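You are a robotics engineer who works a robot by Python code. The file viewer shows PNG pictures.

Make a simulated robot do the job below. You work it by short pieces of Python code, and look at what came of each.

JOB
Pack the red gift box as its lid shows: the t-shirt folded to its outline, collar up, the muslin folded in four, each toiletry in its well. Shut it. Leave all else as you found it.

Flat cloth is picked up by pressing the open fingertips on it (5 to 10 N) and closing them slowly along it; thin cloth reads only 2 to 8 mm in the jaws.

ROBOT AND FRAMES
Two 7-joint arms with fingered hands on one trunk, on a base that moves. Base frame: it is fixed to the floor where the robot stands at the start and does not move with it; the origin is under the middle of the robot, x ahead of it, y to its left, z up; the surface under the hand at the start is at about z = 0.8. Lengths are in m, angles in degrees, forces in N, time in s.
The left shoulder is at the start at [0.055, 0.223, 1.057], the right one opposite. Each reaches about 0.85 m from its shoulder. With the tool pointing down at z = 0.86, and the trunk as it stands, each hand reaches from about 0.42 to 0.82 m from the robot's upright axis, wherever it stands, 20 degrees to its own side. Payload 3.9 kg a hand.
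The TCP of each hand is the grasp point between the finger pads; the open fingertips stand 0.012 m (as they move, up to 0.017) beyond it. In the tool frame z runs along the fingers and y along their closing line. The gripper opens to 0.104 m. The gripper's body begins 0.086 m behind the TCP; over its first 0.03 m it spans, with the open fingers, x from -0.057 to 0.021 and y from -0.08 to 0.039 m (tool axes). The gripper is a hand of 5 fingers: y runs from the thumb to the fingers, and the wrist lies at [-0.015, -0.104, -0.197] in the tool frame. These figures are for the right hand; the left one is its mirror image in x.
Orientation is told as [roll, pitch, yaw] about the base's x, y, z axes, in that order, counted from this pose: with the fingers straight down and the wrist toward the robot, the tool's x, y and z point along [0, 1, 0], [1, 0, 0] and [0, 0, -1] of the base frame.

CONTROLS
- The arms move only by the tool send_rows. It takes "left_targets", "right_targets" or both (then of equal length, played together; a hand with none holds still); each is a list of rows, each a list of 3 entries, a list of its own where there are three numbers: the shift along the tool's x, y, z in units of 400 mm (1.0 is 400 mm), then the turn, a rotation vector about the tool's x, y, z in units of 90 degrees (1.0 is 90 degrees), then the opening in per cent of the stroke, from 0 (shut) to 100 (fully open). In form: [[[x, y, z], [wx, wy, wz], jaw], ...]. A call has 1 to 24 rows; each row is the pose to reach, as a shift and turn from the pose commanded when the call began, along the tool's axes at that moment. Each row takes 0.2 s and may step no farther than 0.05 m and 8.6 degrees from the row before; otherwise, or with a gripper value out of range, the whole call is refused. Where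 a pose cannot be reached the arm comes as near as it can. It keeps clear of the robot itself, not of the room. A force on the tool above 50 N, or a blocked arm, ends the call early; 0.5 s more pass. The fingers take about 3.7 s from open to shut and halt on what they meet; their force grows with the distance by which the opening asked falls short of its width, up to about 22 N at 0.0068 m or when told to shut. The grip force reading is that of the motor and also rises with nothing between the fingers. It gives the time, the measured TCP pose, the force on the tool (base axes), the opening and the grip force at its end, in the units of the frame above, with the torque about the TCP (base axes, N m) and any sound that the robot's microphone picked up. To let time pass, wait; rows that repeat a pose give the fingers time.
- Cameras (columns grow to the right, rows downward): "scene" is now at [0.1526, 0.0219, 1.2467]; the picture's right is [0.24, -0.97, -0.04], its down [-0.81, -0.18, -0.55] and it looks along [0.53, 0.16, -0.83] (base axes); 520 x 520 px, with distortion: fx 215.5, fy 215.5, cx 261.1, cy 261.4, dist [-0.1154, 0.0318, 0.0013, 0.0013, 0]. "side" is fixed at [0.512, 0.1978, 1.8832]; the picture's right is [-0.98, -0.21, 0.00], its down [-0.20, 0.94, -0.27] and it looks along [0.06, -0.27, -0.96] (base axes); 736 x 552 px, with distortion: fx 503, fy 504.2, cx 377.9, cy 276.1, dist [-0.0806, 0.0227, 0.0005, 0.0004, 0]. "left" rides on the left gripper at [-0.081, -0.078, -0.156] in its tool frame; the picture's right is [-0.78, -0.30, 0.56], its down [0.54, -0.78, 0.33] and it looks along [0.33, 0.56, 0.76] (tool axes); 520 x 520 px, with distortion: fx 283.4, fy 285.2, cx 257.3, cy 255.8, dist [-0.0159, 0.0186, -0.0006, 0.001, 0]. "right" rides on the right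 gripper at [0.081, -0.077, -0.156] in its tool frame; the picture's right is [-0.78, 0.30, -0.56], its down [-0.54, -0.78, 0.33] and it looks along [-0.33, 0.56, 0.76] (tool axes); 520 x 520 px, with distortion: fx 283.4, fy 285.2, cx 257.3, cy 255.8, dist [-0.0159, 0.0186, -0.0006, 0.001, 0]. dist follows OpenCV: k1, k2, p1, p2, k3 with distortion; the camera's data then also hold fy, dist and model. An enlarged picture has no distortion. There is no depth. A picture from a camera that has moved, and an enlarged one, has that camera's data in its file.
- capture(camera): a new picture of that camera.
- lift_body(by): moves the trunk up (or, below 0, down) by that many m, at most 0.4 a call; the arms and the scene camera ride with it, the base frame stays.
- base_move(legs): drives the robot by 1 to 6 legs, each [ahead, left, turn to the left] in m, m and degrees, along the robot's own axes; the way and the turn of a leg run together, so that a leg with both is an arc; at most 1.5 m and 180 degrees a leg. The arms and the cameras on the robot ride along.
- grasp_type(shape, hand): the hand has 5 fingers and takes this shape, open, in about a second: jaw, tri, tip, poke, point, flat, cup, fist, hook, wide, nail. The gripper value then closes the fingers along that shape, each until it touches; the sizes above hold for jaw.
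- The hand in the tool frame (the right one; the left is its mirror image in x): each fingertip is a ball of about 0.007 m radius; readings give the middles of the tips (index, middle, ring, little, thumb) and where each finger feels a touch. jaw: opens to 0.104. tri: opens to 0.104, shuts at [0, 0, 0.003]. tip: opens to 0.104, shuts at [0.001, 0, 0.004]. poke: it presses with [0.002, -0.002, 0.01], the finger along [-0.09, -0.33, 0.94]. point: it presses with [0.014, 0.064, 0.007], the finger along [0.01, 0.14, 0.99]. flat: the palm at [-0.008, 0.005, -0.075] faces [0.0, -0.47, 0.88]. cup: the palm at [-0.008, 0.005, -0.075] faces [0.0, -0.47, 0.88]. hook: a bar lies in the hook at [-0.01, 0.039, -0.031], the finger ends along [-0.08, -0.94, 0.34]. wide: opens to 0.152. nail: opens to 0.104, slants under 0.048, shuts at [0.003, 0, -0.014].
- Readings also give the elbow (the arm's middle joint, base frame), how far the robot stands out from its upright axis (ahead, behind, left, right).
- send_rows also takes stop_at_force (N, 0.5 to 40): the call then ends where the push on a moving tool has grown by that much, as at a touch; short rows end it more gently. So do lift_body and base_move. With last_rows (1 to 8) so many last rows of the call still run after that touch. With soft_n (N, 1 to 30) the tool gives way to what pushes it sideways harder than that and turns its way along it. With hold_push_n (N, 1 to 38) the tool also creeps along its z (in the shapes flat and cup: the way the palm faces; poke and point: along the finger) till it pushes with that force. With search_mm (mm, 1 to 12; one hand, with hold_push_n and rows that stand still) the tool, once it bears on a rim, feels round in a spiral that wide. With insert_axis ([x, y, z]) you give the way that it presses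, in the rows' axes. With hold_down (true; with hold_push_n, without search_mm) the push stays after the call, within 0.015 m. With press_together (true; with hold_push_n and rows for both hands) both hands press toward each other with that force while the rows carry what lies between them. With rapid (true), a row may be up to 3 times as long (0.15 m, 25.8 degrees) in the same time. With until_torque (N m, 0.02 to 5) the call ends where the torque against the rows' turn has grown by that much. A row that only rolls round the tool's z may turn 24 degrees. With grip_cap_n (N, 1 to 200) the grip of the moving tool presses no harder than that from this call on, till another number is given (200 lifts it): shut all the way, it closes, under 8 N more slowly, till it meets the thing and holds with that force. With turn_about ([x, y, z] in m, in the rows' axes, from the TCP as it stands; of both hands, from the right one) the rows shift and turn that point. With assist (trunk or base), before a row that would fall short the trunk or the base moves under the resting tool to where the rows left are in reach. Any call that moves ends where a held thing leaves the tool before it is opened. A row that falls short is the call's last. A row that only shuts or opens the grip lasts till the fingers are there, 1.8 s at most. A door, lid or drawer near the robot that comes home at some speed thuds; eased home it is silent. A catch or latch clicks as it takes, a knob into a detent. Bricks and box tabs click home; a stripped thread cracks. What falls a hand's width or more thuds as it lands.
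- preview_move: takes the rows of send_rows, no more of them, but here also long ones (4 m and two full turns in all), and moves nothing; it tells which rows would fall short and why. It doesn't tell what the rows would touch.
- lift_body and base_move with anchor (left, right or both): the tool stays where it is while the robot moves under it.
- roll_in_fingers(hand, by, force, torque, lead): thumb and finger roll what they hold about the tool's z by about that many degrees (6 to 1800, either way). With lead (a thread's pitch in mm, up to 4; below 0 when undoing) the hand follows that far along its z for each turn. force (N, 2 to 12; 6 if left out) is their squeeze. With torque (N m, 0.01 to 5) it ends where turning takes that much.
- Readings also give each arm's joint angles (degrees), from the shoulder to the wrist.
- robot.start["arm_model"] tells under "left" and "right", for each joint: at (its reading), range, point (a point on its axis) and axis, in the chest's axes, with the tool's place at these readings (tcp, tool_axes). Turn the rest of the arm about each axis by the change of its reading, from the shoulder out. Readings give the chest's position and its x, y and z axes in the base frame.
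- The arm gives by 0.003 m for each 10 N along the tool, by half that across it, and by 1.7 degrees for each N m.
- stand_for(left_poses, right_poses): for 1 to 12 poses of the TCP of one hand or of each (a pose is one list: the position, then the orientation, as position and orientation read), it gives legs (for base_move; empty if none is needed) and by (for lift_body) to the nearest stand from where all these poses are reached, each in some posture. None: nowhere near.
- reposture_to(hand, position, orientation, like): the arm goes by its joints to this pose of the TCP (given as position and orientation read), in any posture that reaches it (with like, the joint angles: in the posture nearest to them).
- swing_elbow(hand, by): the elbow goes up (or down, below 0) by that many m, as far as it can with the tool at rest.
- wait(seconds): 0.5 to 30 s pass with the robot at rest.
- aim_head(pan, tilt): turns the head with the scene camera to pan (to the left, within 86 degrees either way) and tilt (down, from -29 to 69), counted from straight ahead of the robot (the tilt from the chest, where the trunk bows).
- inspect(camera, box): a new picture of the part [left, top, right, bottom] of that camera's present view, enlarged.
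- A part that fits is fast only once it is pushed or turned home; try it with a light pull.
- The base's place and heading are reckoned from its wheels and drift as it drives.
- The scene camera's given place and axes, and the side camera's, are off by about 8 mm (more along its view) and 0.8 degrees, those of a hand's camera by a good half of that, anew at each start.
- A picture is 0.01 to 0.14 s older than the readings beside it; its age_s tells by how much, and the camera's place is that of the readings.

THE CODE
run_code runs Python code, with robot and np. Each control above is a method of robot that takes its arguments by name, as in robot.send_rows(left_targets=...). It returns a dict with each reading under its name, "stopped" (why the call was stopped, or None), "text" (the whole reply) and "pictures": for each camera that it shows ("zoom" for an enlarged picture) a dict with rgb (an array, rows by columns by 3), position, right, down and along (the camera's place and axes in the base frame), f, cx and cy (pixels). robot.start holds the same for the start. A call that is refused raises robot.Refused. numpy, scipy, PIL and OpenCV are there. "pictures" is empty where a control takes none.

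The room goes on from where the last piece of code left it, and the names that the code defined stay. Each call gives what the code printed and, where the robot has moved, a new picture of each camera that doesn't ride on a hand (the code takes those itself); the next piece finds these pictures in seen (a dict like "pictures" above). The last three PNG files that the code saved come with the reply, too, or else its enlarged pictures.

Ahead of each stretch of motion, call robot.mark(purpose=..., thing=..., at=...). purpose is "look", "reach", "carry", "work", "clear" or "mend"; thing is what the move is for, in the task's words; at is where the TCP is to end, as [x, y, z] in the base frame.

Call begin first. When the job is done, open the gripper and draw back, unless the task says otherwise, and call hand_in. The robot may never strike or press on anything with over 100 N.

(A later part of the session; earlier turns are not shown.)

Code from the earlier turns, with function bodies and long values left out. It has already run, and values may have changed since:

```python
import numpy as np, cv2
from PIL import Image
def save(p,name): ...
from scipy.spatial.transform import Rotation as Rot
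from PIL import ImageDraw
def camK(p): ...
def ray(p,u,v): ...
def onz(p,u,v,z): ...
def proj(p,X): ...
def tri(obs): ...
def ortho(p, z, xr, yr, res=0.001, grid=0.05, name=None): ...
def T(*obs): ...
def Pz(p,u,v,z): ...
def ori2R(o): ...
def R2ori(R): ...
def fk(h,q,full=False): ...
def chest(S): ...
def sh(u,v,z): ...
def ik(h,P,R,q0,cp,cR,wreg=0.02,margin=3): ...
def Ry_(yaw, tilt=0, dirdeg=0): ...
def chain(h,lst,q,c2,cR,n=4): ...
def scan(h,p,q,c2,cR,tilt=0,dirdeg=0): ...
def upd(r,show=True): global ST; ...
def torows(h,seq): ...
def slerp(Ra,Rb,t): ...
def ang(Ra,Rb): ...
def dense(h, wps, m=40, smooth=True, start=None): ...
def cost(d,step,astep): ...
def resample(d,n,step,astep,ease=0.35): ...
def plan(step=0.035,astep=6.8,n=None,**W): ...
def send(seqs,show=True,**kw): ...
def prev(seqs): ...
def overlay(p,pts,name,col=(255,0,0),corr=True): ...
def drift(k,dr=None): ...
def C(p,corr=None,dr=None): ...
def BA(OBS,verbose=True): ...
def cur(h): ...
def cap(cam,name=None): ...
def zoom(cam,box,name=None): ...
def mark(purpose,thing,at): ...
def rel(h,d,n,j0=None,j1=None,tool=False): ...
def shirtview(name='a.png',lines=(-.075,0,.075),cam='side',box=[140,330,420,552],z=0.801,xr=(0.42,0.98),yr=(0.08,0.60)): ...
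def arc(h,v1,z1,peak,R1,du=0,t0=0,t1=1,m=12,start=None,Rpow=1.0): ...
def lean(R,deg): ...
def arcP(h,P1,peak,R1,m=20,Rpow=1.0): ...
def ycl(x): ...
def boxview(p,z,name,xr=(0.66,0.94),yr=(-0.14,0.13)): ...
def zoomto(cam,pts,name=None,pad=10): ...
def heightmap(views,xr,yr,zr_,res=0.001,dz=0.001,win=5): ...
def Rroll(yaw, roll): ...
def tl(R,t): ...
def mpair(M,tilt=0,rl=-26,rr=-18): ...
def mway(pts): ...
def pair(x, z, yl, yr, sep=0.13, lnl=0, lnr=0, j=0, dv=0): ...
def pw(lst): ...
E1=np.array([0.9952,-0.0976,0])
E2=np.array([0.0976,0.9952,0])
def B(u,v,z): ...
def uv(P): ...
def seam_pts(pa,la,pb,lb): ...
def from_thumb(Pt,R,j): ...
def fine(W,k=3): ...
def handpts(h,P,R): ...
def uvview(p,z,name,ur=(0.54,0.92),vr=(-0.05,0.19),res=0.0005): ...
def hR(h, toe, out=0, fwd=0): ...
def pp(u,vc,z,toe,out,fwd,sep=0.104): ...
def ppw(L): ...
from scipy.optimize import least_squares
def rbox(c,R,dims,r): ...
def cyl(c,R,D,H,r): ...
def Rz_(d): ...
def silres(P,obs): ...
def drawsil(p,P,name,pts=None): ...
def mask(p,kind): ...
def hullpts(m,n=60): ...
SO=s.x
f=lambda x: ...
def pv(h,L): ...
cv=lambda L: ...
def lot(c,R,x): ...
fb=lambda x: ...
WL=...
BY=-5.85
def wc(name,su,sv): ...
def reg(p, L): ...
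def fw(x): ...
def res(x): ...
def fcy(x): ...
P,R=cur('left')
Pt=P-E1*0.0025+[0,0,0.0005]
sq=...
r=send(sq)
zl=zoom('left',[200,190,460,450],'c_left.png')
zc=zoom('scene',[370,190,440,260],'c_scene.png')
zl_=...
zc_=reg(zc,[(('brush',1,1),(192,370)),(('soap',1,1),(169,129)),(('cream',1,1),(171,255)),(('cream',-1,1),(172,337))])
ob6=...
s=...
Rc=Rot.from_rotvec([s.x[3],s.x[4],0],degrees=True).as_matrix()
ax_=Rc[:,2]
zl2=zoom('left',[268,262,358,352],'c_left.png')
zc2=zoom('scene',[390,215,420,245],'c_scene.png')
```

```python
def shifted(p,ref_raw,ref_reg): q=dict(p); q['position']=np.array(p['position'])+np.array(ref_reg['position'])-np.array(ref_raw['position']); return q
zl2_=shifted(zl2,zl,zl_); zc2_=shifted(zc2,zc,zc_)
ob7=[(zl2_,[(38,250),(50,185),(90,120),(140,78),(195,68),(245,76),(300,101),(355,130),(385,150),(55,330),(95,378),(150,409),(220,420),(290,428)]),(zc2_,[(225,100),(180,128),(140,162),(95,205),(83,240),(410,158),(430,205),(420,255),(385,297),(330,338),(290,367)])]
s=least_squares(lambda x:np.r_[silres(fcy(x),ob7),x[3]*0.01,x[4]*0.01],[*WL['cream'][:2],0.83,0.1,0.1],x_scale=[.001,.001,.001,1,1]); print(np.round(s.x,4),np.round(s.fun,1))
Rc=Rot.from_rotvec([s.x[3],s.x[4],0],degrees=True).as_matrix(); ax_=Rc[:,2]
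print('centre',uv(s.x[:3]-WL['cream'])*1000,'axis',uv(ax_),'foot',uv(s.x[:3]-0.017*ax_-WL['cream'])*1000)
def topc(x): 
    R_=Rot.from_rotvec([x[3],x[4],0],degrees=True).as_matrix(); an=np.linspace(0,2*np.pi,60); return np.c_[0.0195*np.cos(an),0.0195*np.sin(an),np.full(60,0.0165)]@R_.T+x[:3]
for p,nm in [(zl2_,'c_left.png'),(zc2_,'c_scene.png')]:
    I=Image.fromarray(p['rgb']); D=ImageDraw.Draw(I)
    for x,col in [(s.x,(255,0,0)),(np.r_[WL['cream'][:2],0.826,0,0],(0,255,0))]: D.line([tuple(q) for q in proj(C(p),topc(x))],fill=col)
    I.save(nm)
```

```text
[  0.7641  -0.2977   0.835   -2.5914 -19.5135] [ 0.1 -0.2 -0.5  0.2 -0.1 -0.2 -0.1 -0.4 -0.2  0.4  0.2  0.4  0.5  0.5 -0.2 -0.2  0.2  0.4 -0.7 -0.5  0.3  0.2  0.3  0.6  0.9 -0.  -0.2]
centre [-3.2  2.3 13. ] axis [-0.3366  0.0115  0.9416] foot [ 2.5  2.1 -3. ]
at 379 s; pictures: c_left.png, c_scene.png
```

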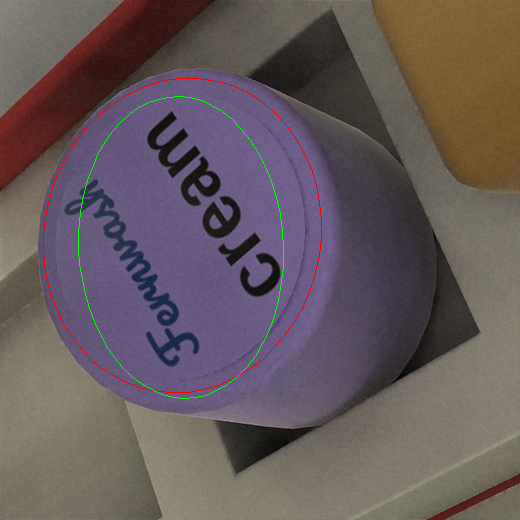

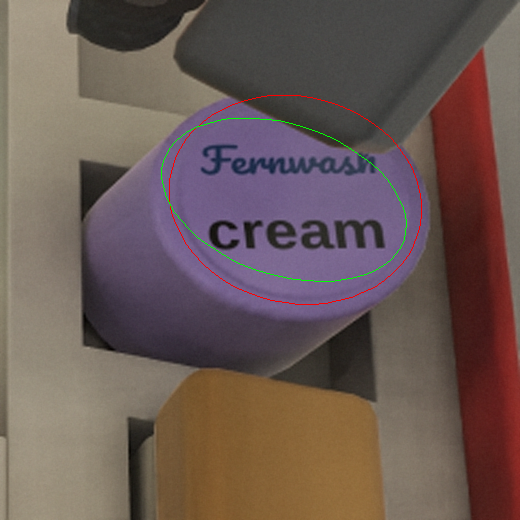

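```python
CRM=s.x.copy()
mark('mend','cream',WL['cream']+[0,0,0.025])
Rc=Rot.from_rotvec([CRM[3],CRM[4],0],degrees=True).as_matrix(); RG=Rc@Ry_(118); G=CRM[:3]+Rc@np.array([0,0,0.009])-RG@np.array([0,0.0018,0.0035])
P,R=cur('left')
W=dict(left=[(P+[-0.01,0.05,0.04],R,58),(np.array([0.70,0.02,0.95]),Rroll(-75,12),55),(np.array([0.66,0.33,0.96]),Rroll(-45,0),50)])
sq=plan(step=0.04,**W); n=len(sq['left']); print(n)
Pr,Rr_=cur('right'); k=5
sr=plan(n=n-k,right=[(G+[-0.045,-0.05,0.085],slerp(Rr_,RG,0.7),66)])['right']
sq['right']=[(Pr,Rr_,62)]*k+sr
rr=robot.preview_move(left_targets=torows('left',sq['left']),right_targets=torows('right',sq['right'])); print(rr['text'][:100])
if 'every row is in reach' in rr['text']:
    r=send(sq)
    zs=zoom('side',[285,150,335,200],'c_side.png'); zc=zoom('scene',[385,205,425,245],'c_scene.png'); pr=cap('right','c_right.png')
```

```text
17
every row is in reach
left fingertips at the last pose, as now bent (base frame): [[0.675, 0.3, 0.95
t 383.7 stopped: None
  left [0.6558, 0.3322, 0.9614] [0.1, 0.2, -44.9] F [0.0, -0.3, -0.1] w 0.0526 g 0.0 q [108.7, 78.5, -83.8, 96.4, 110.1, -72.3, -26.8]
  right [0.714, -0.3458, 0.932] [-12.0, 7.3, 108.2] F [-0.2, 0.1, -0.3] w 0.0698 g 0.0 q [92.0, 52.4, -63.8, 77.8, 110.1, -94.8, -83.8]
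at 384 s; pictures: scene, side, c_side.png, c_scene.png, c_right.png
```

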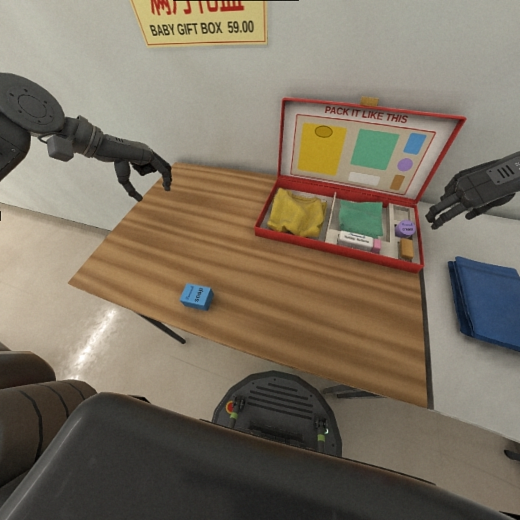

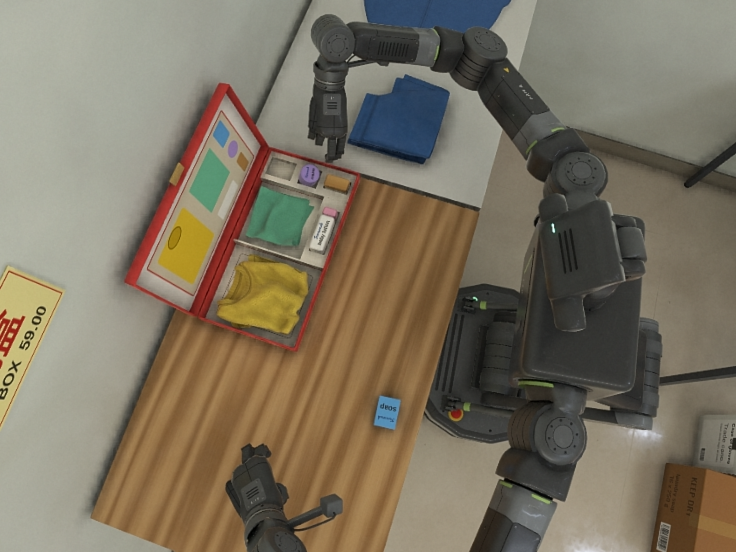

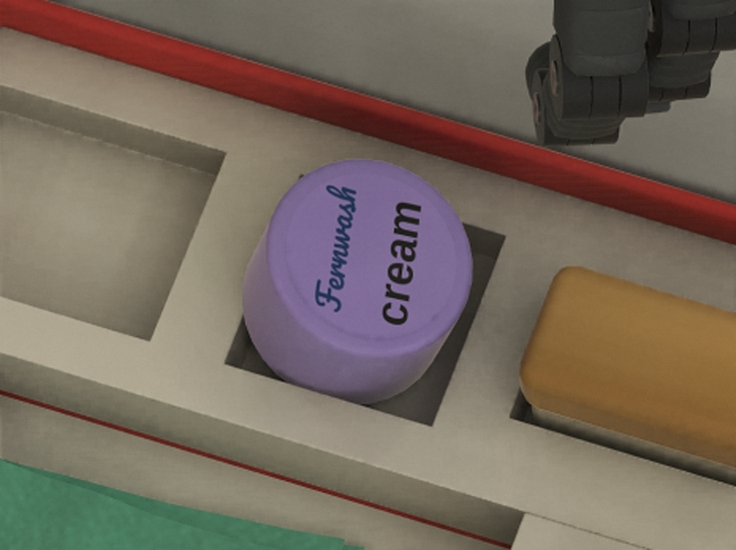

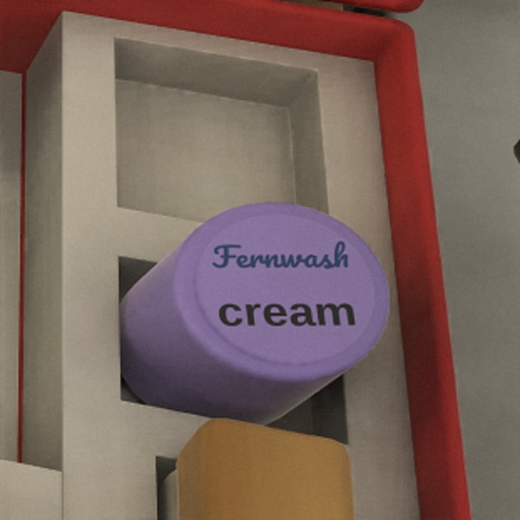

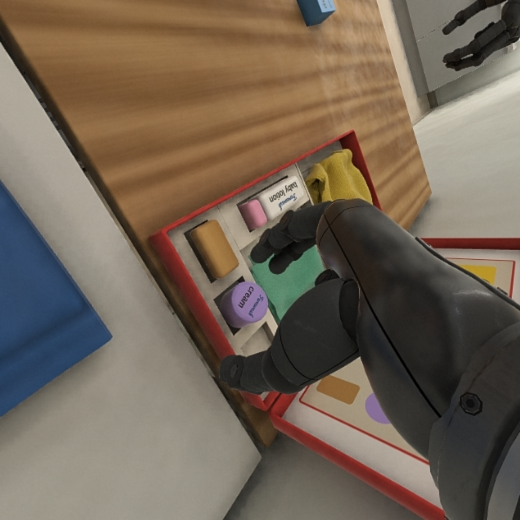

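```python
zr=zoom('right',[200,265,280,345],'c_right.png')
```

```text
at 384 s; pictures: c_right.png
```

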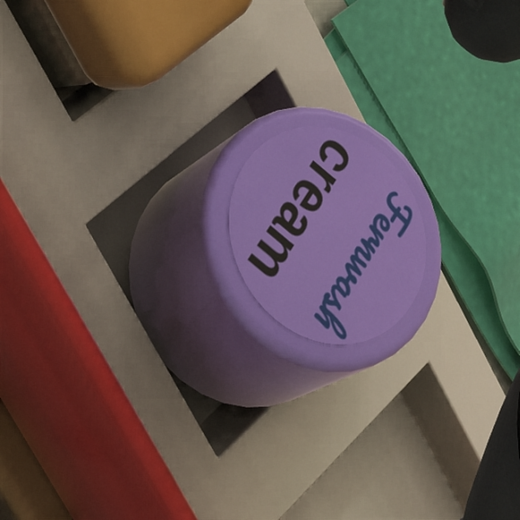

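```python
zr_=reg(zr,[(('cream',-1,-1),(86,224)),(('cream',-1,1),(276,68)),(('cream',1,-1),(218,457)),(('soap',-1,1),(429,362)),(('brush',1,-1),(74,121))])
zs_=reg(zs,[(('cream',-1,-1),(505,235)),(('cream',-1,1),(432,425)),(('cream',1,1),(224,364)),(('soap',-1,-1),(226,152))])
zc_=reg(zc,[(('cream',1,1),(117,256)),(('cream',-1,1),(120,398)),(('soap',1,1),(114,37)),(('soap',1,-1),(318,70))])
ob8=[(zr_,[(270,113),(310,107),(370,127),(420,180),(441,250),(425,320),(380,363),(320,388),(265,407),(220,402),(225,141),(175,177)]),
     (zs_,[(360,158),(310,170),(275,207),(255,255),(243,295),(250,340),(420,177),(460,220),(472,265),(462,315),(435,360)]),
     (zc_,[(280,202),(225,210),(190,233),(150,272),(125,296),(340,217),(380,255),(390,300),(378,340),(340,374),(300,403)])]
s=least_squares(lambda x:np.r_[silres(fcy(x),ob8),x[3]*0.01,x[4]*0.01],CRM,x_scale=[.001,.001,.001,1,1]); print(np.round(s.x,4),np.round(s.fun,1))
Rc=Rot.from_rotvec([s.x[3],s.x[4],0],degrees=True).as_matrix(); ax_=Rc[:,2]; CRM=s.x.copy()
print('centre',uv(s.x[:3]-WL['cream'])*1000,'axis',uv(ax_),'foot',uv(s.x[:3]-0.017*ax_-WL['cream'])*1000)
```

```text
right corner offsets mm [[2.8, -2.3], [2.9, -2.8], [2.6, -2.3], [2.6, -2.9], [2.6, -2.6]]
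side corner offsets mm [[-0.2, -0.4], [0.1, -0.5], [-0.0, -0.8], [-0.1, -0.5]]
scene corner offsets mm [[0.7, -0.3], [0.2, -0.2], [0.8, -0.2], [0.4, 0.4]]
[  0.7674  -0.2998   0.8321  -1.7253 -19.2347] [ 0.6  0.4  0.  -0.2 -0.   0.3  0.7  0.4  0.8  1.1  0.7  0.8 -0.1  0.3  0.5 -0.3  0.5  1.4 -0.3  0.   0.4  1.2  1.3 -0.2  0.6  0.9  0.2  0.9  0.4  0.6 -0.   0.5  0.6  0.9 -0.  -0.2]
centre [ 0.3  0.6 10.1] axis [-0.3307 -0.0027  0.9437] foot [ 6.   0.6 -5.9]
at 384 s; pictures: none, as the robot has not moved
```

```python
OFF=E1*0.0025-E2*0.002
RG=Rc@Ry_(118); G=CRM[:3]+Rc@np.array([0,0,0.0088])-RG@np.array([0,0.0015,0.0035])-OFF
mark('mend','cream',G)
sq=plan(step=0.02,astep=5,right=[(G+ax_*0.04,RG,60),(G+ax_*0.015,RG,55)])
sq['right']+=[(G+ax_*0.007,RG,54),(G,RG,53)]
r=send(sq)
zr=zoom('right',[150,210,350,410],'c_right.png'); zc=zoom('scene',[380,195,440,255],'c_scene.png')
```

```text
t 385.6 stopped: None
  left [0.6551, 0.3328, 0.9615] [0.1, 0.1, -44.9] F [0.3, -0.1, -0.2] w 0.0526 g 0.1 q [109.0, 78.6, -83.6, 96.5, 110.1, -72.6, -26.7]
  right [0.758, -0.2944, 0.8462] [-16.2, 10.2, 116.4] F [-1.9, 0.2, 4.4] w 0.055 g 0.1 q [86.1, 43.5, -68.0, 71.9, 104.5, -85.7, -96.3]
at 386 s; pictures: scene, side, c_right.png, c_scene.png
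```

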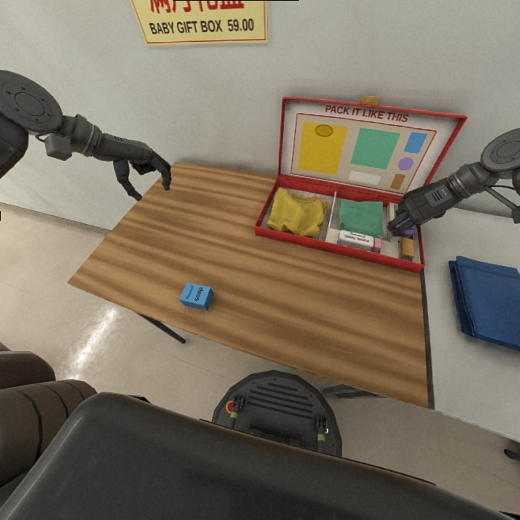

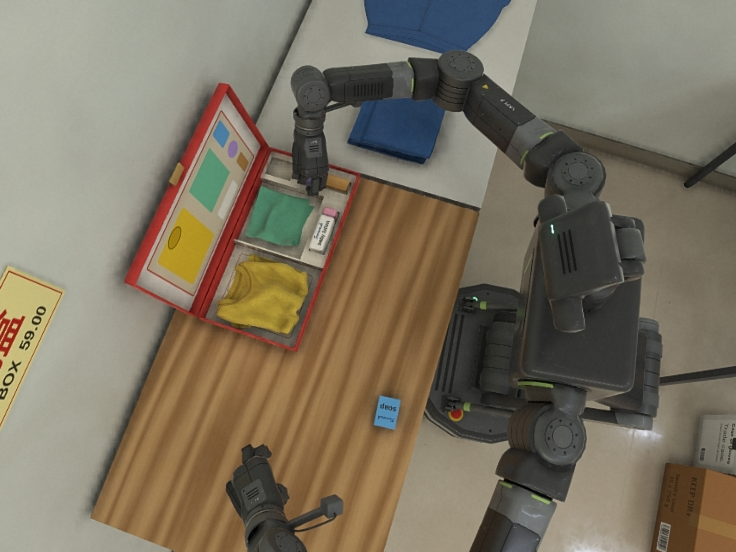

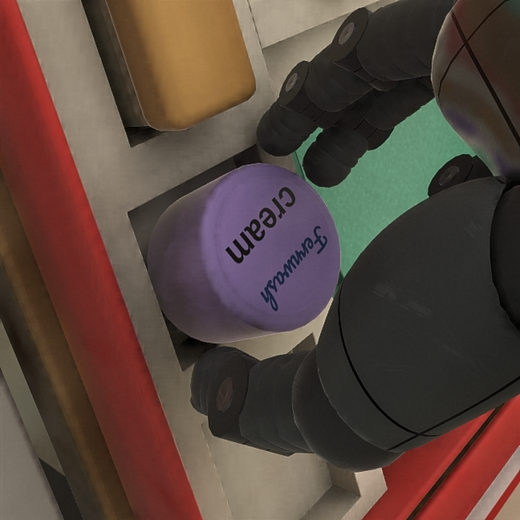

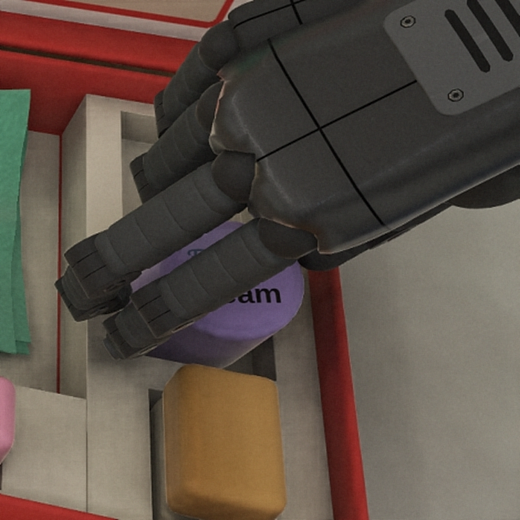

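```python
print([l for l in r['text'].split('\n') if 'right_touch' in l])
P,R=cur('right'); G2=P+ax_*0.0012
r=send({'right':[(G2,R,49),(G2,R,44),(G2,R,0)]},grip_cap_n=8); print([l for l in r['text'].split('\n') if 'right_touch' in l])
P,R=cur('right'); Rup=Rc.T@R; print(R2ori(Rup))
Hc=WL['cream']-Rup@np.array([0,0.0015,0.0035])-OFF; Hc[2]=0.858
sq=fine(dict(right=[(P+ax_*0.008,R,0),(Hc,Rup,0)]),3); sq['right']=sq['right'][1:]
sq=dict(right=[sq['right'][0],sq['right'][1]]+[((P+ax_*0.008)*(1-t)+Hc*t,slerp(R,Rup,t),0) for t in (0.25,0.5,0.75,1)])
r=send(sq); print([l for l in r['text'].split('\n') if 'right_touch' in l])
zr=zoom('right',[130,210,350,430],'c_right.png'); zc=zoom('scene',[380,195,440,255],'c_scene.png'); zs=zoom('side',[275,145,335,205],'c_side.png')
```

```text
['right_touch: [[0.0133, 0.0364, 0.0119], -, -, -, -]']
t 387.2 stopped: None
  left [0.6555, 0.3327, 0.9614] [0.0, 0.1, -44.9] F [0.4, -0.2, -0.2] w 0.0526 g 0.0 q [109.0, 78.6, -83.6, 96.4, 110.1, -72.6, -26.7]
  right [0.7585, -0.2946, 0.8469] [-16.3, 10.5, 116.4] F [-0.7, 0.0, 2.7] w 0.0371 g 4.9 q [86.2, 43.6, -68.0, 72.2, 104.2, -85.7, -96.1]
['right_touch: [[0.0076, 0.0219, 0.0057], [-0.0076, 0.02, 0.004], -, -, [0.0007, -0.0203, 0.0079]]']
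[  0.0737   0.112  117.9307]
t 388.4 stopped: stopped in row 5 (right hand): the held thing left the tool; the commanded pose is now the measured one
  left [0.656, 0.333, 0.961] [0.0, 0.1, -44.9] F [0.3, 0.2, -0.4] w 0.0526 g 0.1 q [109.0, 78.6, -83.6, 96.5, 110.1, -72.6, -26.7]
  right [0.7597, -0.2949, 0.8552] [-8.1, 4.9, 117.6] F [-0.6, 0.4, 0.7] w 0.023 g 0.0 q [89.0, 37.1, -68.2, 58.5, 108.0, -95.9, -97.5]
['right_touch: [[0.0085, 0.0168, 0.009], -, -, -, [0.0026, -0.0209, 0.0113]]']
at 388 s; pictures: scene, side, c_right.png, c_scene.png, c_side.png
```

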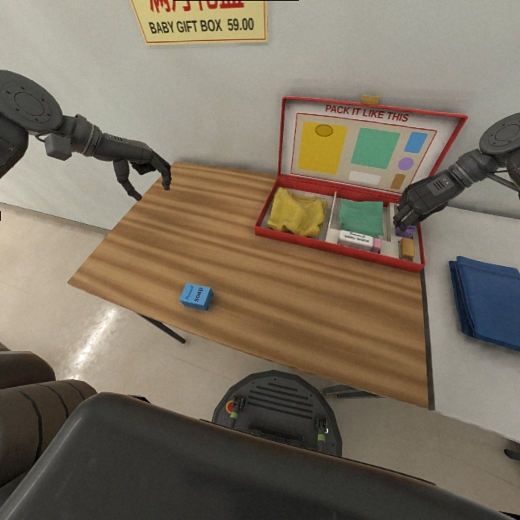

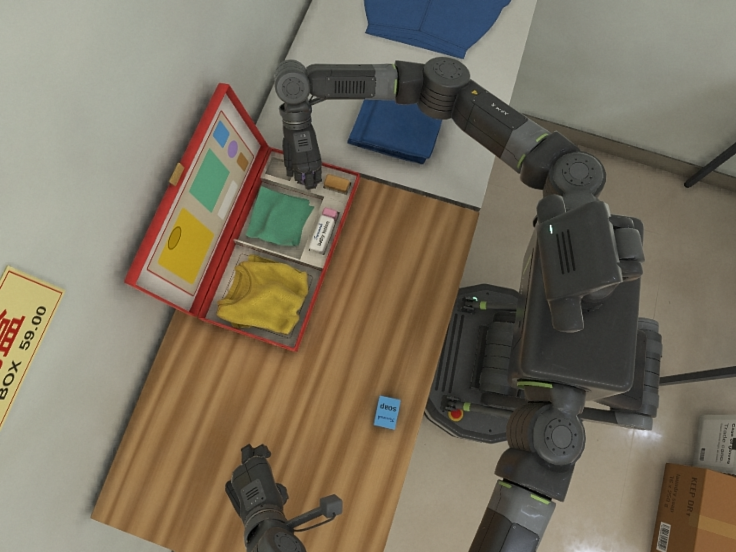

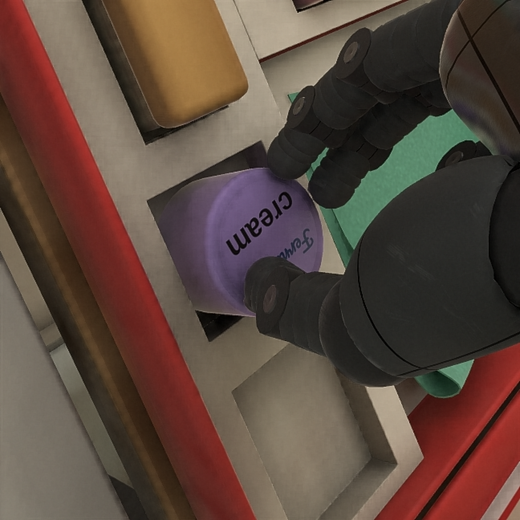

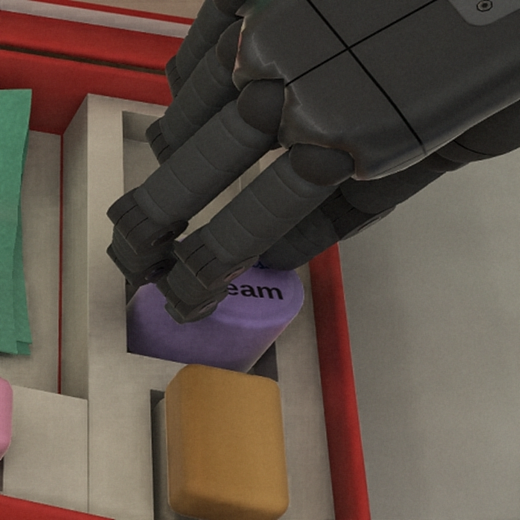

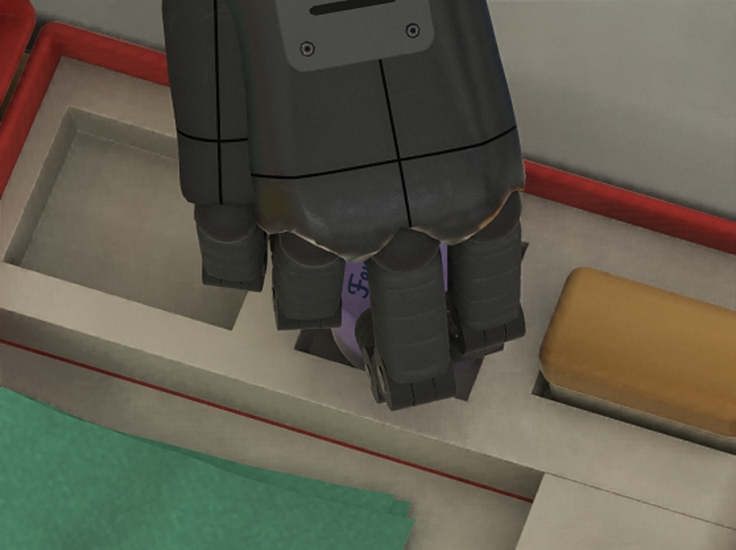

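```python
zr_=reg(zr,[(('cream',-1,-1),(146,201)),(('cream',-1,1),(261,141)),(('cream',1,-1),(209,341)),(('soap',-1,-1),(232,392)),(('brush',1,-1),(146,144))])
zc_=reg(zc,[(('cream',-1,1),(127,351)),(('soap',1,1),(122,110)),(('brush',1,1),(150,389))])
ob8=[(zr_,[(255,168),(225,173),(195,180),(170,198),(320,220),(323,250),(200,311),(238,315),(300,187)]),
     (zc_,[(298,275),(304,295),(295,318),(270,345),(250,367),(135,293),(152,283)])]
s=least_squares(lambda x:np.r_[silres(fcy(x),ob8)-0.4,x[3]*0.01,x[4]*0.01],np.r_[WL['cream'][:2],0.826,0.1,0.1],x_scale=[.001,.001,.001,1,1]); print(np.round(s.x,4),np.round(s.fun,1))
Rc2=Rot.from_rotvec([s.x[3],s.x[4],0],degrees=True).as_matrix(); ax2=Rc2[:,2]
print('centre',uv(s.x[:3]-WL['cream'])*1000,'axis',uv(ax2),'foot',uv(s.x[:3]-0.017*ax2-WL['cream'])*1000)
```

```text
right corner offsets mm [[2.5, -1.8], [2.3, -2.6], [2.5, -2.0], [1.9, -2.2], [2.7, -2.4]]
scene corner offsets mm [[0.1, -0.2], [0.2, -0.5], [0.5, -0.2]]
[ 0.768  -0.3027  0.8251  1.8598 -0.4388] [ 0.1  0.3  0.2  0.2  0.5  0.7  0.6  0.4 -0.1 -0.3 -0.4 -0.3 -0.3 -0.1  0.8 -2.2  0.  -0. ]
centre [ 1.2 -2.3  3.1] axis [-0.0045 -0.033   0.9994] foot [  1.3  -1.8 -13.9]
at 388 s; pictures: none, as the robot has not moved
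```

```python
RS=Rroll(180.2,-18); GS=np.array([0.4813,0.1833,0.821])-RS@np.array([0,0.0005,0.0035])
P,R=cur('right')
mark('clear','cream',P+[0,0,0.04])
r=send({'right':[(P+[0,0,0.006],R,28),(P+[0,0,0.02],R,34),(P+[-0.003,0.003,0.042],R,40)]},show=False)
mark('reach','soap',GS)
W=dict(right=[(np.array([0.71,-0.20,0.925]),Rroll(125,-12),48),(np.array([0.58,0.03,0.925]),Rroll(155,-17),60),(GS+[0.012,-0.02,0.07],Rroll(177,-18),66),(GS+[0,0,0.045],RS,66)])
sq=plan(step=0.036,astep=6.5,**W); print(len(sq['right']))
rr=robot.preview_move(right_targets=torows('right',sq['right']+[(GS,RS,60)])); print(rr['text'][:400])
if 'every row is in reach' in rr['text']:
    r=send(sq)
    fs=lambda x:rbox((x[0],x[1],0.814),Rz_(x[2]),(0.060,0.0437,0.034),0.001)
    zr=zoom('right',[90,210,330,450]); drawsil(zr,fs(SO),'c_right.png'); zs=zoom('side',[255,140,370,265],'c_side.png')
```

```text
16
every row is in reach
right fingertips at the last pose, as now bent (base frame): [[0.453, 0.177, 0.819], [0.452, 0.195, 0.825], [0.487, 0.191, 0.887], [0.489, 0.201, 0.896], [0.508, 0.187, 0.823]]
t 393.5 stopped: None
  left [0.6558, 0.3323, 0.9615] [0.1, 0.1, -45.0] F [0.3, 0.0, -0.4] w 0.0526 g 0.0 q [109.2, 78.4, -83.6, 96.7, 109.9, -72.7, -26.2]
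  right [0.4796, 0.1848, 0.8708] [-17.8, -0.2, -179.8] F [-0.3, 0.1, -0.7] w 0.0694 g 0.2 q [98.0, -16.3, -87.8, 68.4, 127.5, -80.7, -104.2]
at 393 s; pictures: scene, side, c_right.png, c_side.png
```

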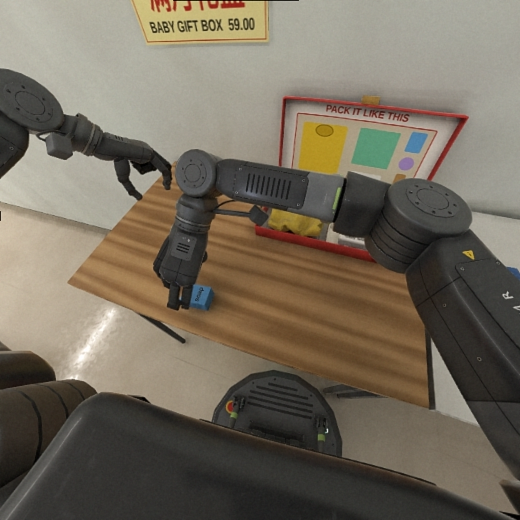

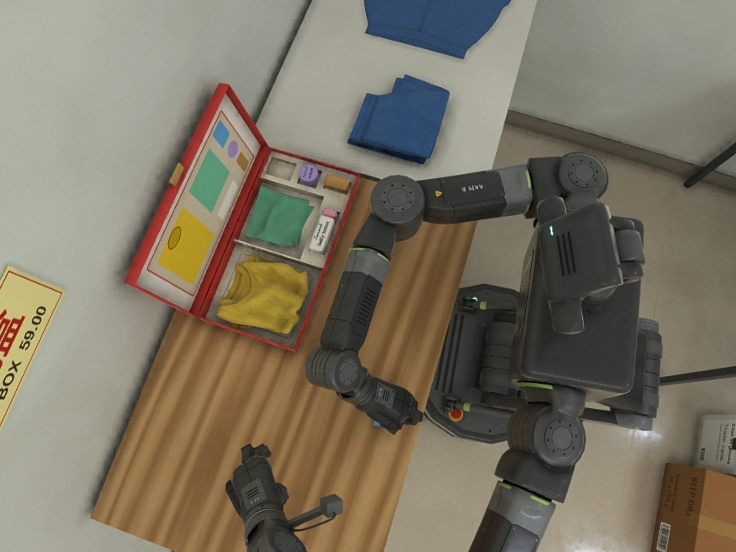

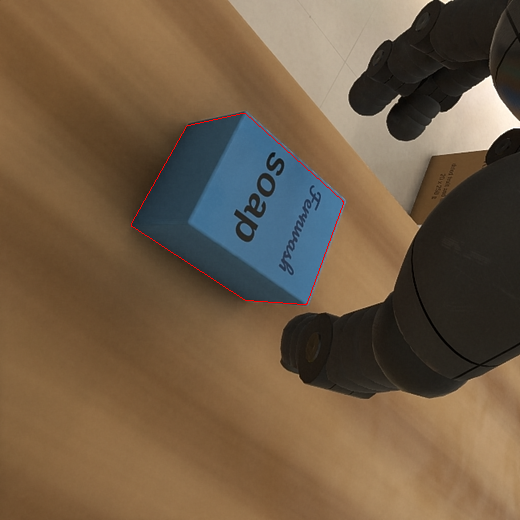

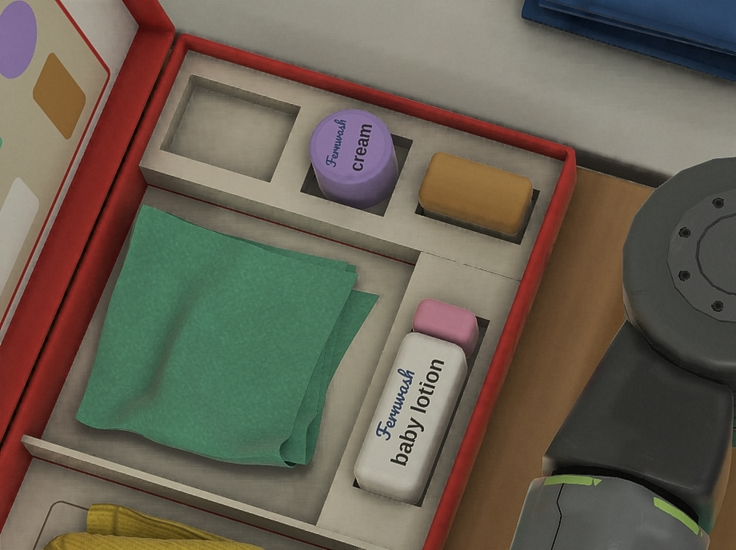

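```python
GS=np.array([0.4815,0.1833,0.8212])-RS@np.array([0,0.0005,0.0035])
sq=plan(step=0.012,right=[(GS,RS,57)])
sq['right']+=[(GS,RS,51),(GS,RS,45),(GS,RS,0)]
r=send(sq,grip_cap_n=7); print([l for l in r['text'].split('\n') if 'right_touch' in l])
zr0=zoom('right',[130,210,340,420],'c_right.png')
obs=[(zr0,None)]
```

```text
t 396.7 stopped: None
  left [0.6558, 0.3328, 0.9611] [0.0, 0.1, -44.9] F [0.4, 0.1, -0.4] w 0.0526 g 0.0 q [109.1, 78.4, -83.6, 96.7, 109.9, -72.7, -26.3]
  right [0.4803, 0.1862, 0.8239] [-18.3, 0.1, -179.8] F [-0.5, 0.1, -0.6] w 0.0406 g 6.9 q [92.7, -16.3, -90.5, 68.0, 123.5, -78.2, -106.7]
['right_touch: [[0.008, 0.0222, 0.0043], [-0.0077, 0.0221, 0.0046], -, -, [0.0003, -0.0227, 0.0022]]']
at 397 s; pictures: scene, side, c_right.png
```

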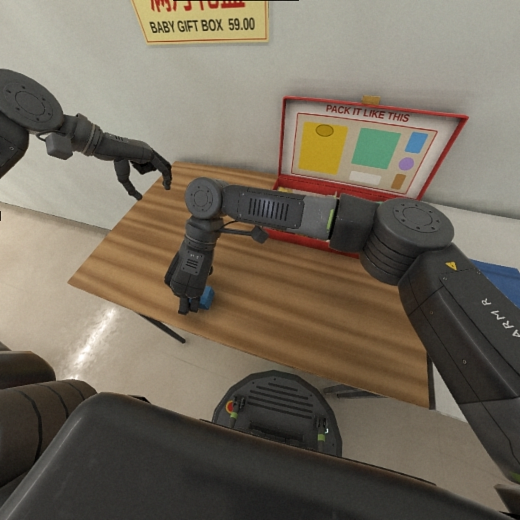

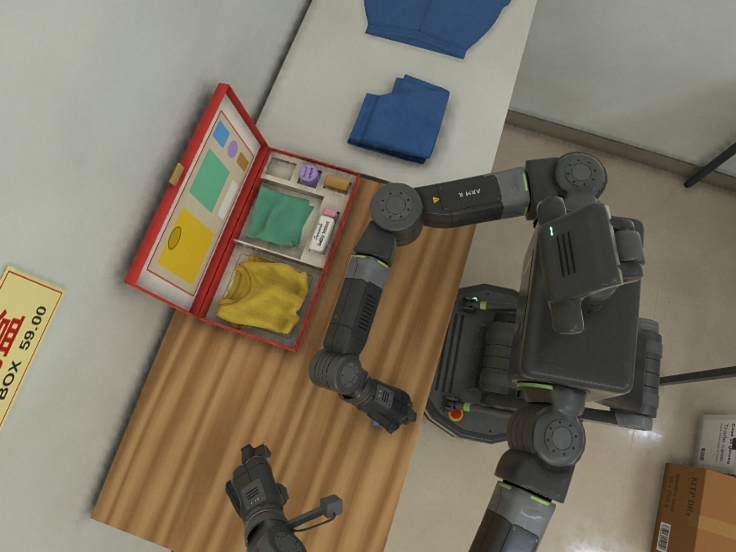

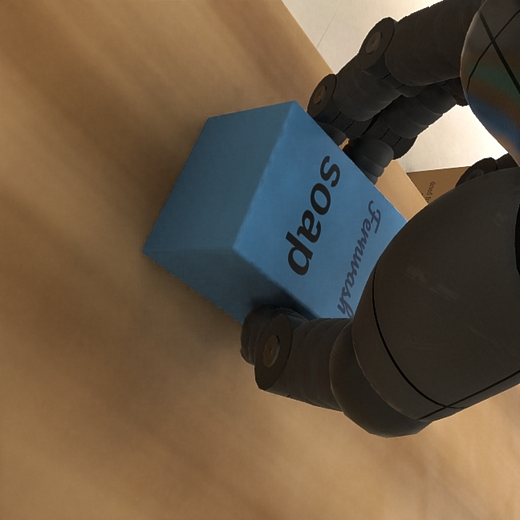

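```python
def soapc(c,R,sx,sy,sz): return np.array(c)+R@np.array([sx*0.030,sy*0.02185,sz*0.017])
P,R=cur('right'); cp_=C(zr0)
cor=[((-1,1,1),(294,101)),((-1,-1,1),(232,248)),((-1,1,-1),(208,119)),((-1,-1,-1),(143,251))]
def res(x):
    Ro=Rz_(x[2]); return np.concatenate([proj(cp_,soapc((x[0],x[1],0.814),Ro,*k)[None])[0]-np.array(q) for k,q in cor])
s=least_squares(res,[0.4813,0.1833,90.2],x_scale=[.001,.001,1]); print(s.x,np.round(s.fun,1))
so_t=R.T@(np.r_[s.x[:2],0.814]-P); so_R=R.T@Rz_(s.x[2]); print(so_t)
RSW=Rz_(BY)@so_R.T; print(R2ori(RSW))
HS=WL['soap']+[0,0,0.010+0.017]-RSW@so_t-(E1*0.0015-E2*0.001); print(HS)
mark('carry','soap',HS-[0,0,0.018])
W=dict(right=[(P+[0.002,-0.002,0.035],R,0),(np.array([0.57,0.05,0.915]),Rroll(160,-18),0),(np.array([0.73,-0.19,0.92]),Rroll(112,-18),0),(HS+[-0.025,0.02,0.04],Rz_(4)@RSW,0),(HS+[-0.002,0,0.018],RSW,0),(HS,RSW,0)])
sq=plan(step=0.034,astep=6,**W); print(len(sq['right']))
rr=robot.preview_move(right_targets=torows('right',sq['right'][1:]+[(HS-[0,0,0.022],RSW,0)])); print(rr['text'][:400])
if 'every row is in reach' in rr['text']:
    r=send(sq); print([l for l in r['text'].split('\n') if 'right_touch' in l])
    zr=zoom('right',[110,210,340,440],'c_right.png'); zc=zoom('scene',[380,180,440,240],'c_scene.png'); zs=zoom('side',[255,135,325,205],'c_side.png')
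```

```text
[ 0.4826  0.1839 90.0064] [ 0.7 -0.1  1.9 -0.6 -1.   0.4 -1.7  0.4]
[ 0.0025 -0.0003  0.0096]
[-18.3      0.1     84.3436]
[ 0.8369 -0.3062  0.8589]
20
every row is in reach
right fingertips at the last pose, as now bent (base frame): [[0.832, -0.276, 0.831], [0.847, -0.277, 0.837], [0.84, -0.311, 0.902], [0.848, -0.312, 0.911], [0.834, -0.331, 0.834]]
t 401.3 stopped: None
  left [0.6557, 0.3325, 0.9615] [0.1, 0.1, -44.9] F [0.0, -0.3, -0.2] w 0.0526 g 0.1 q [109.0, 78.6, -83.6, 96.6, 110.1, -72.6, -26.7]
  right [0.8354, -0.303, 0.8594] [-18.3, 0.3, 84.4] F [-0.5, 0.0, -1.5] w 0.0402 g 7.3 q [97.8, 42.3, -88.8, 60.9, 119.3, -61.5, -79.8]
['right_touch: [[0.0087, 0.0218, 0.004], [-0.0083, 0.022, 0.0048], -, -, [-0.0002, -0.0225, 0.003]]']
at 401 s; pictures: scene, side, c_right.png, c_scene.png, c_side.png
```

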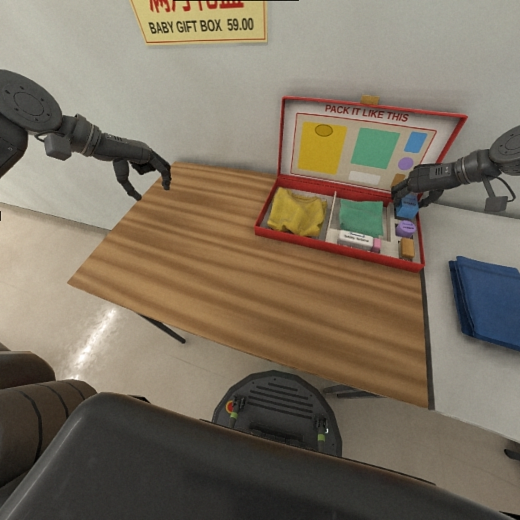

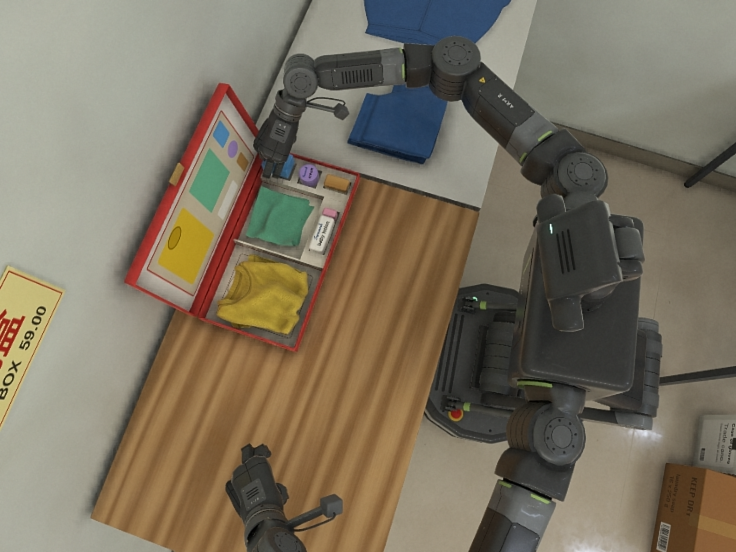

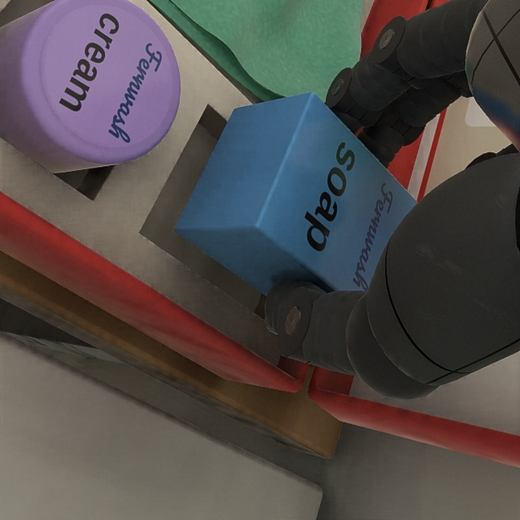

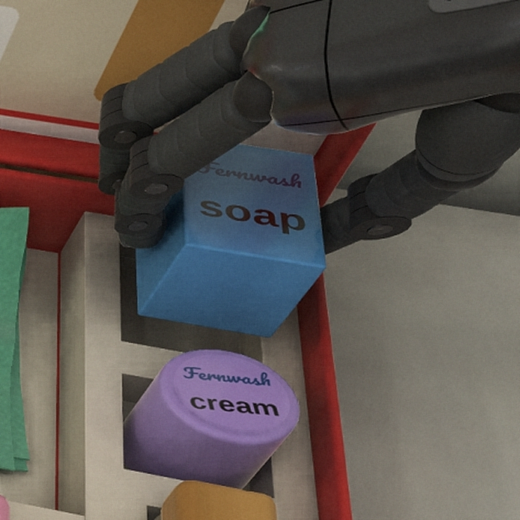

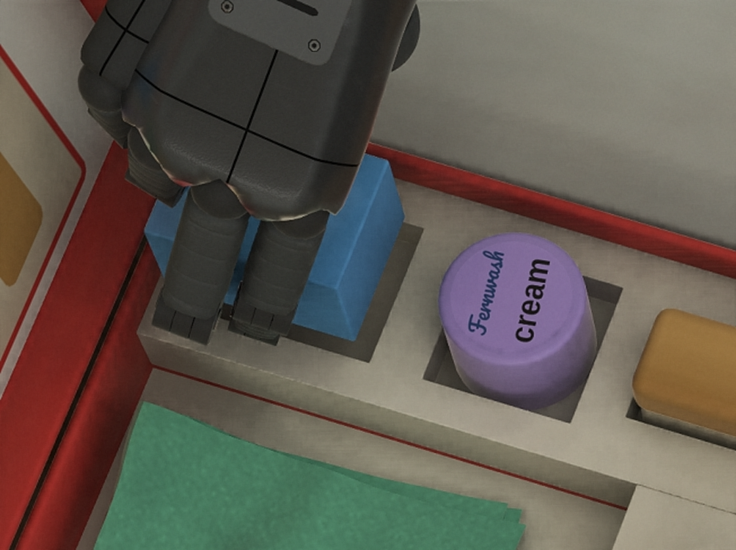

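```python
zr_=reg(zr,[(('soap',-1,-1),(139,233)),(('soap',-1,1),(208,104)),(('cream',1,-1),(92,200))])
zs_=reg(zs,[(('soap',-1,-1),(423,226)),(('soap',-1,1),(371,362)),(('cream',1,1),(423,378)),(('cream',-1,-1),(622,288))])
zc_=reg(zc,[(('soap',-1,1),(121,340)),(('cream',1,1),(121,373)),(('cream',-1,1),(123,467))])
cor=[(zr_,(-1,1,1),(312,93)),(zr_,(-1,-1,1),(255,227)),(zr_,(-1,1,-1),(235,109)),(zr_,(-1,-1,-1),(175,230)),
     (zs_,(-1,-1,1),(387,160)),(zs_,(-1,1,1),(338,288)),(zs_,(-1,1,-1),(353,340)),(zs_,(-1,-1,-1),(404,216)),(zs_,(1,1,1),(144,233)),
     (zc_,(-1,1,1),(187,244)),(zc_,(-1,-1,1),(325,266)),(zc_,(-1,1,-1),(138,314)),(zc_,(-1,-1,-1),(269,337)),(zc_,(1,-1,1),(313,154))]
def res(x,cor=cor):
    Ro=Rot.from_rotvec([x[4],x[5],0],degrees=True).as_matrix()@Rz_(x[3]); out=[]
    for p,k,q in cor:
        X=soapc(x[:3],Ro,*k); cp_=C(p); out.append((proj(cp_,X[None])[0]-np.array(q))*np.linalg.norm(X-cp_['position'])/p['f']*1000)
    return np.concatenate(out)
s=least_squares(res,[*WL['soap'][:2],0.849,BY,0,0],x_scale=[.001,.001,.001,1,1,1]); print(np.round(s.x,4),np.round(s.fun,1))
print('offset',uv(s.x[:3]-WL['soap'])*1000); SW=s.x.copy()
```

```text
right corner offsets mm [[1.3, -0.8], [1.3, -1.6], [1.8, -0.9]]
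side corner offsets mm [[-0.6, 0.1], [0.4, -0.4], [0.0, -0.4], [-0.3, -0.7]]
scene corner offsets mm [[0.1, -0.3], [0.5, -0.5], [0.1, -0.4]]
[ 0.8408 -0.3068  0.8493 -5.2078  0.1083 -0.8554] [-0.1 -0.4  0.2 -0.1 -0.6 -0.  -0.5  0.1  0.4 -0.6 -0.3 -0.5  0.5  0.1  0.1 -0.2 -0.4 -1.2 -0.5 -0.3  0.2  0.  -0.6  0.2 -0.2  0.1 -0.6 -0.5]
offset [ 1.7  1.1 27.3]
at 401 s; pictures: none, as the robot has not moved
```

```python
P,R=cur('right'); Pt=P-E1*0.0019-E2*0.0009; Rt=Rz_(-0.6)@R
sq={'right':[(np.r_[Pt[:2],z],Rt,0) for z in (0.857,0.854,0.851,0.848,0.844,0.840,0.837)]}
r=send(sq,stop_at_force=2.5); print([l for l in r['text'].split('\n') if 'right_touch' in l])
zr=zoom('right',[110,210,340,440],'c_right.png'); zc=zoom('scene',[380,180,440,240],'c_scene.png'); zs=zoom('side',[255,135,325,205],'c_side.png')
```

```text
t 403.4 stopped: stopped in row 7 (right hand): the force on the tool changed by as much as was asked; the commanded pose now lies on the row's line, as far along as the tool got
  left [0.6559, 0.3325, 0.9611] [0.0, 0.1, -44.9] F [0.3, -0.4, -0.2] w 0.0526 g 0.0 q [109.0, 78.6, -83.6, 96.5, 110.1, -72.6, -26.7]
  right [0.8341, -0.3032, 0.8401] [-18.2, 0.3, 83.9] F [-0.1, 0.6, 0.0] w 0.0406 g 6.8 q [95.5, 42.6, -88.4, 61.5, 118.5, -59.6, -80.0]
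['right_touch: [[0.01, 0.0241, 0.0051], [-0.0088, 0.0221, 0.004], -, -, [0.0007, -0.0221, 0.0038]]']
at 403 s; pictures: scene, side, c_right.png, c_scene.png, c_side.png
```

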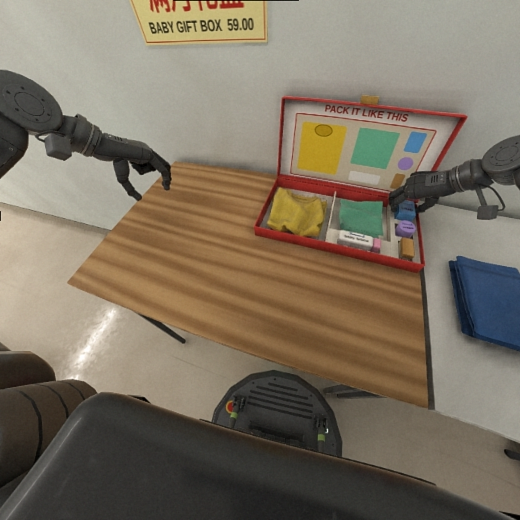

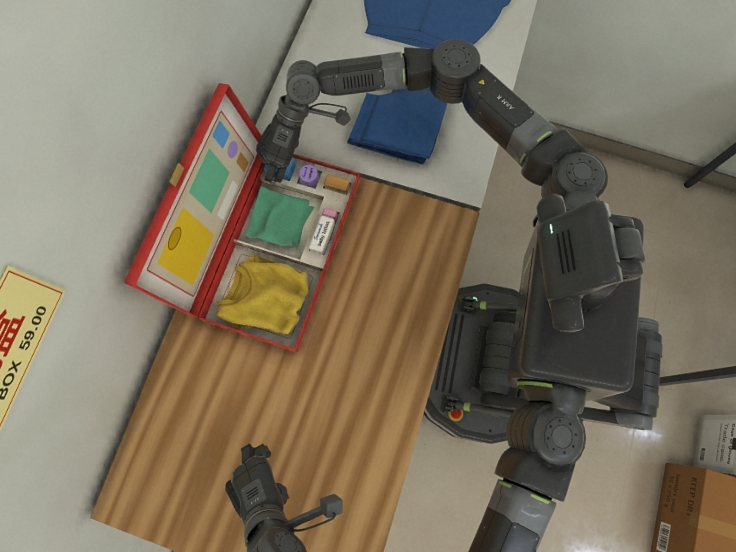

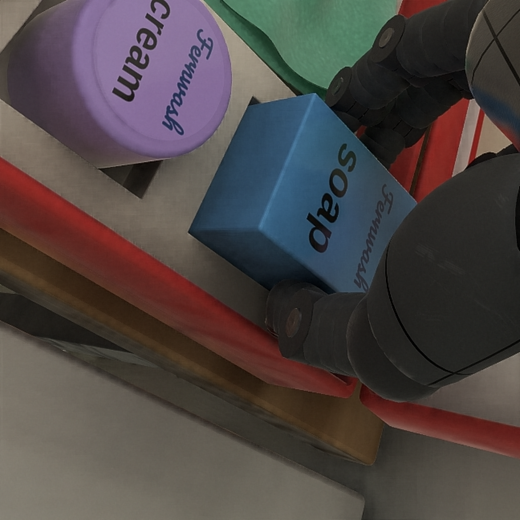

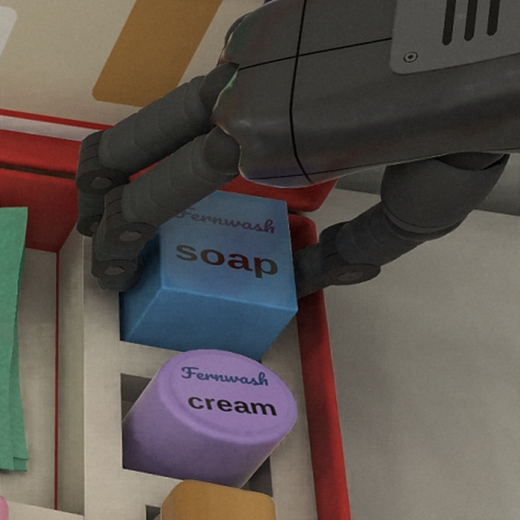

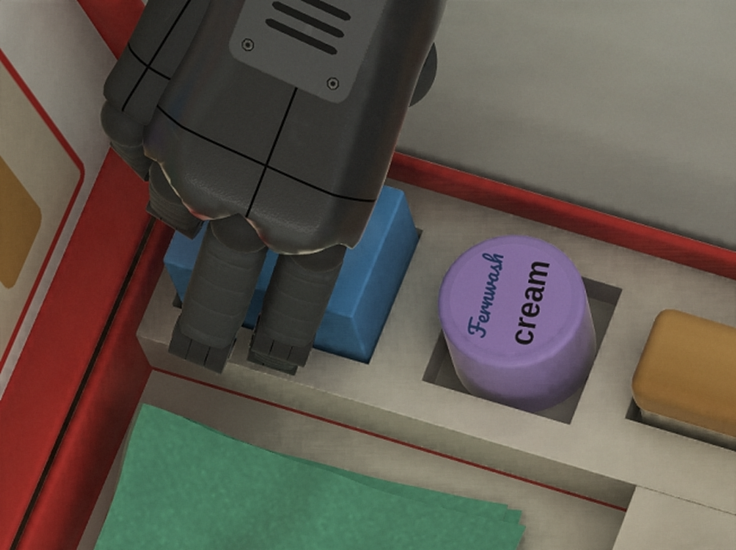

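```python
mark('clear','soap',WL['soap']+[-0.05,0,0.11])
P,R=cur('right')
sq={'right':[(P+[0,0,0.001],R,42),(P+[0,0,0.002]+E2*0.001,R,47),(P+[0,0,0.004]+E2*0.0015,R,52),(P+[0,0,0.011]+E2*0.0015,R,55),(P+[-0.002,0,0.024],R,57),(P+[-0.01,0,0.045],R,58),(P+[-0.03,-0.01,0.072],R,55),(P+[-0.055,-0.03,0.10],R,50)]}
r=send(sq); print([l for l in r['text'].split('\n') if 'sound' in l or 'heard' in l])
zr=zoom('right',[130,200,400,470],'c_right.png'); zc=zoom('scene',[250,165,430,280],'c_scene.png'); zs=zoom('side',[190,135,380,360],'c_side.png')
```

```text
t 405.6 stopped: None
  left [0.656, 0.3322, 0.9613] [0.0, 0.1, -44.9] F [0.4, -0.6, -0.3] w 0.0526 g 0.0 q [109.1, 78.5, -83.6, 96.4, 110.1, -72.7, -26.7]
  right [0.778, -0.3348, 0.9396] [-18.3, -0.1, 83.8] F [-0.5, 0.1, -0.4] w 0.0519 g 0.0 q [106.1, 54.2, -87.5, 76.1, 118.5, -67.4, -71.1]
[]
at 406 s; pictures: scene, side, c_right.png, c_scene.png, c_side.png
```

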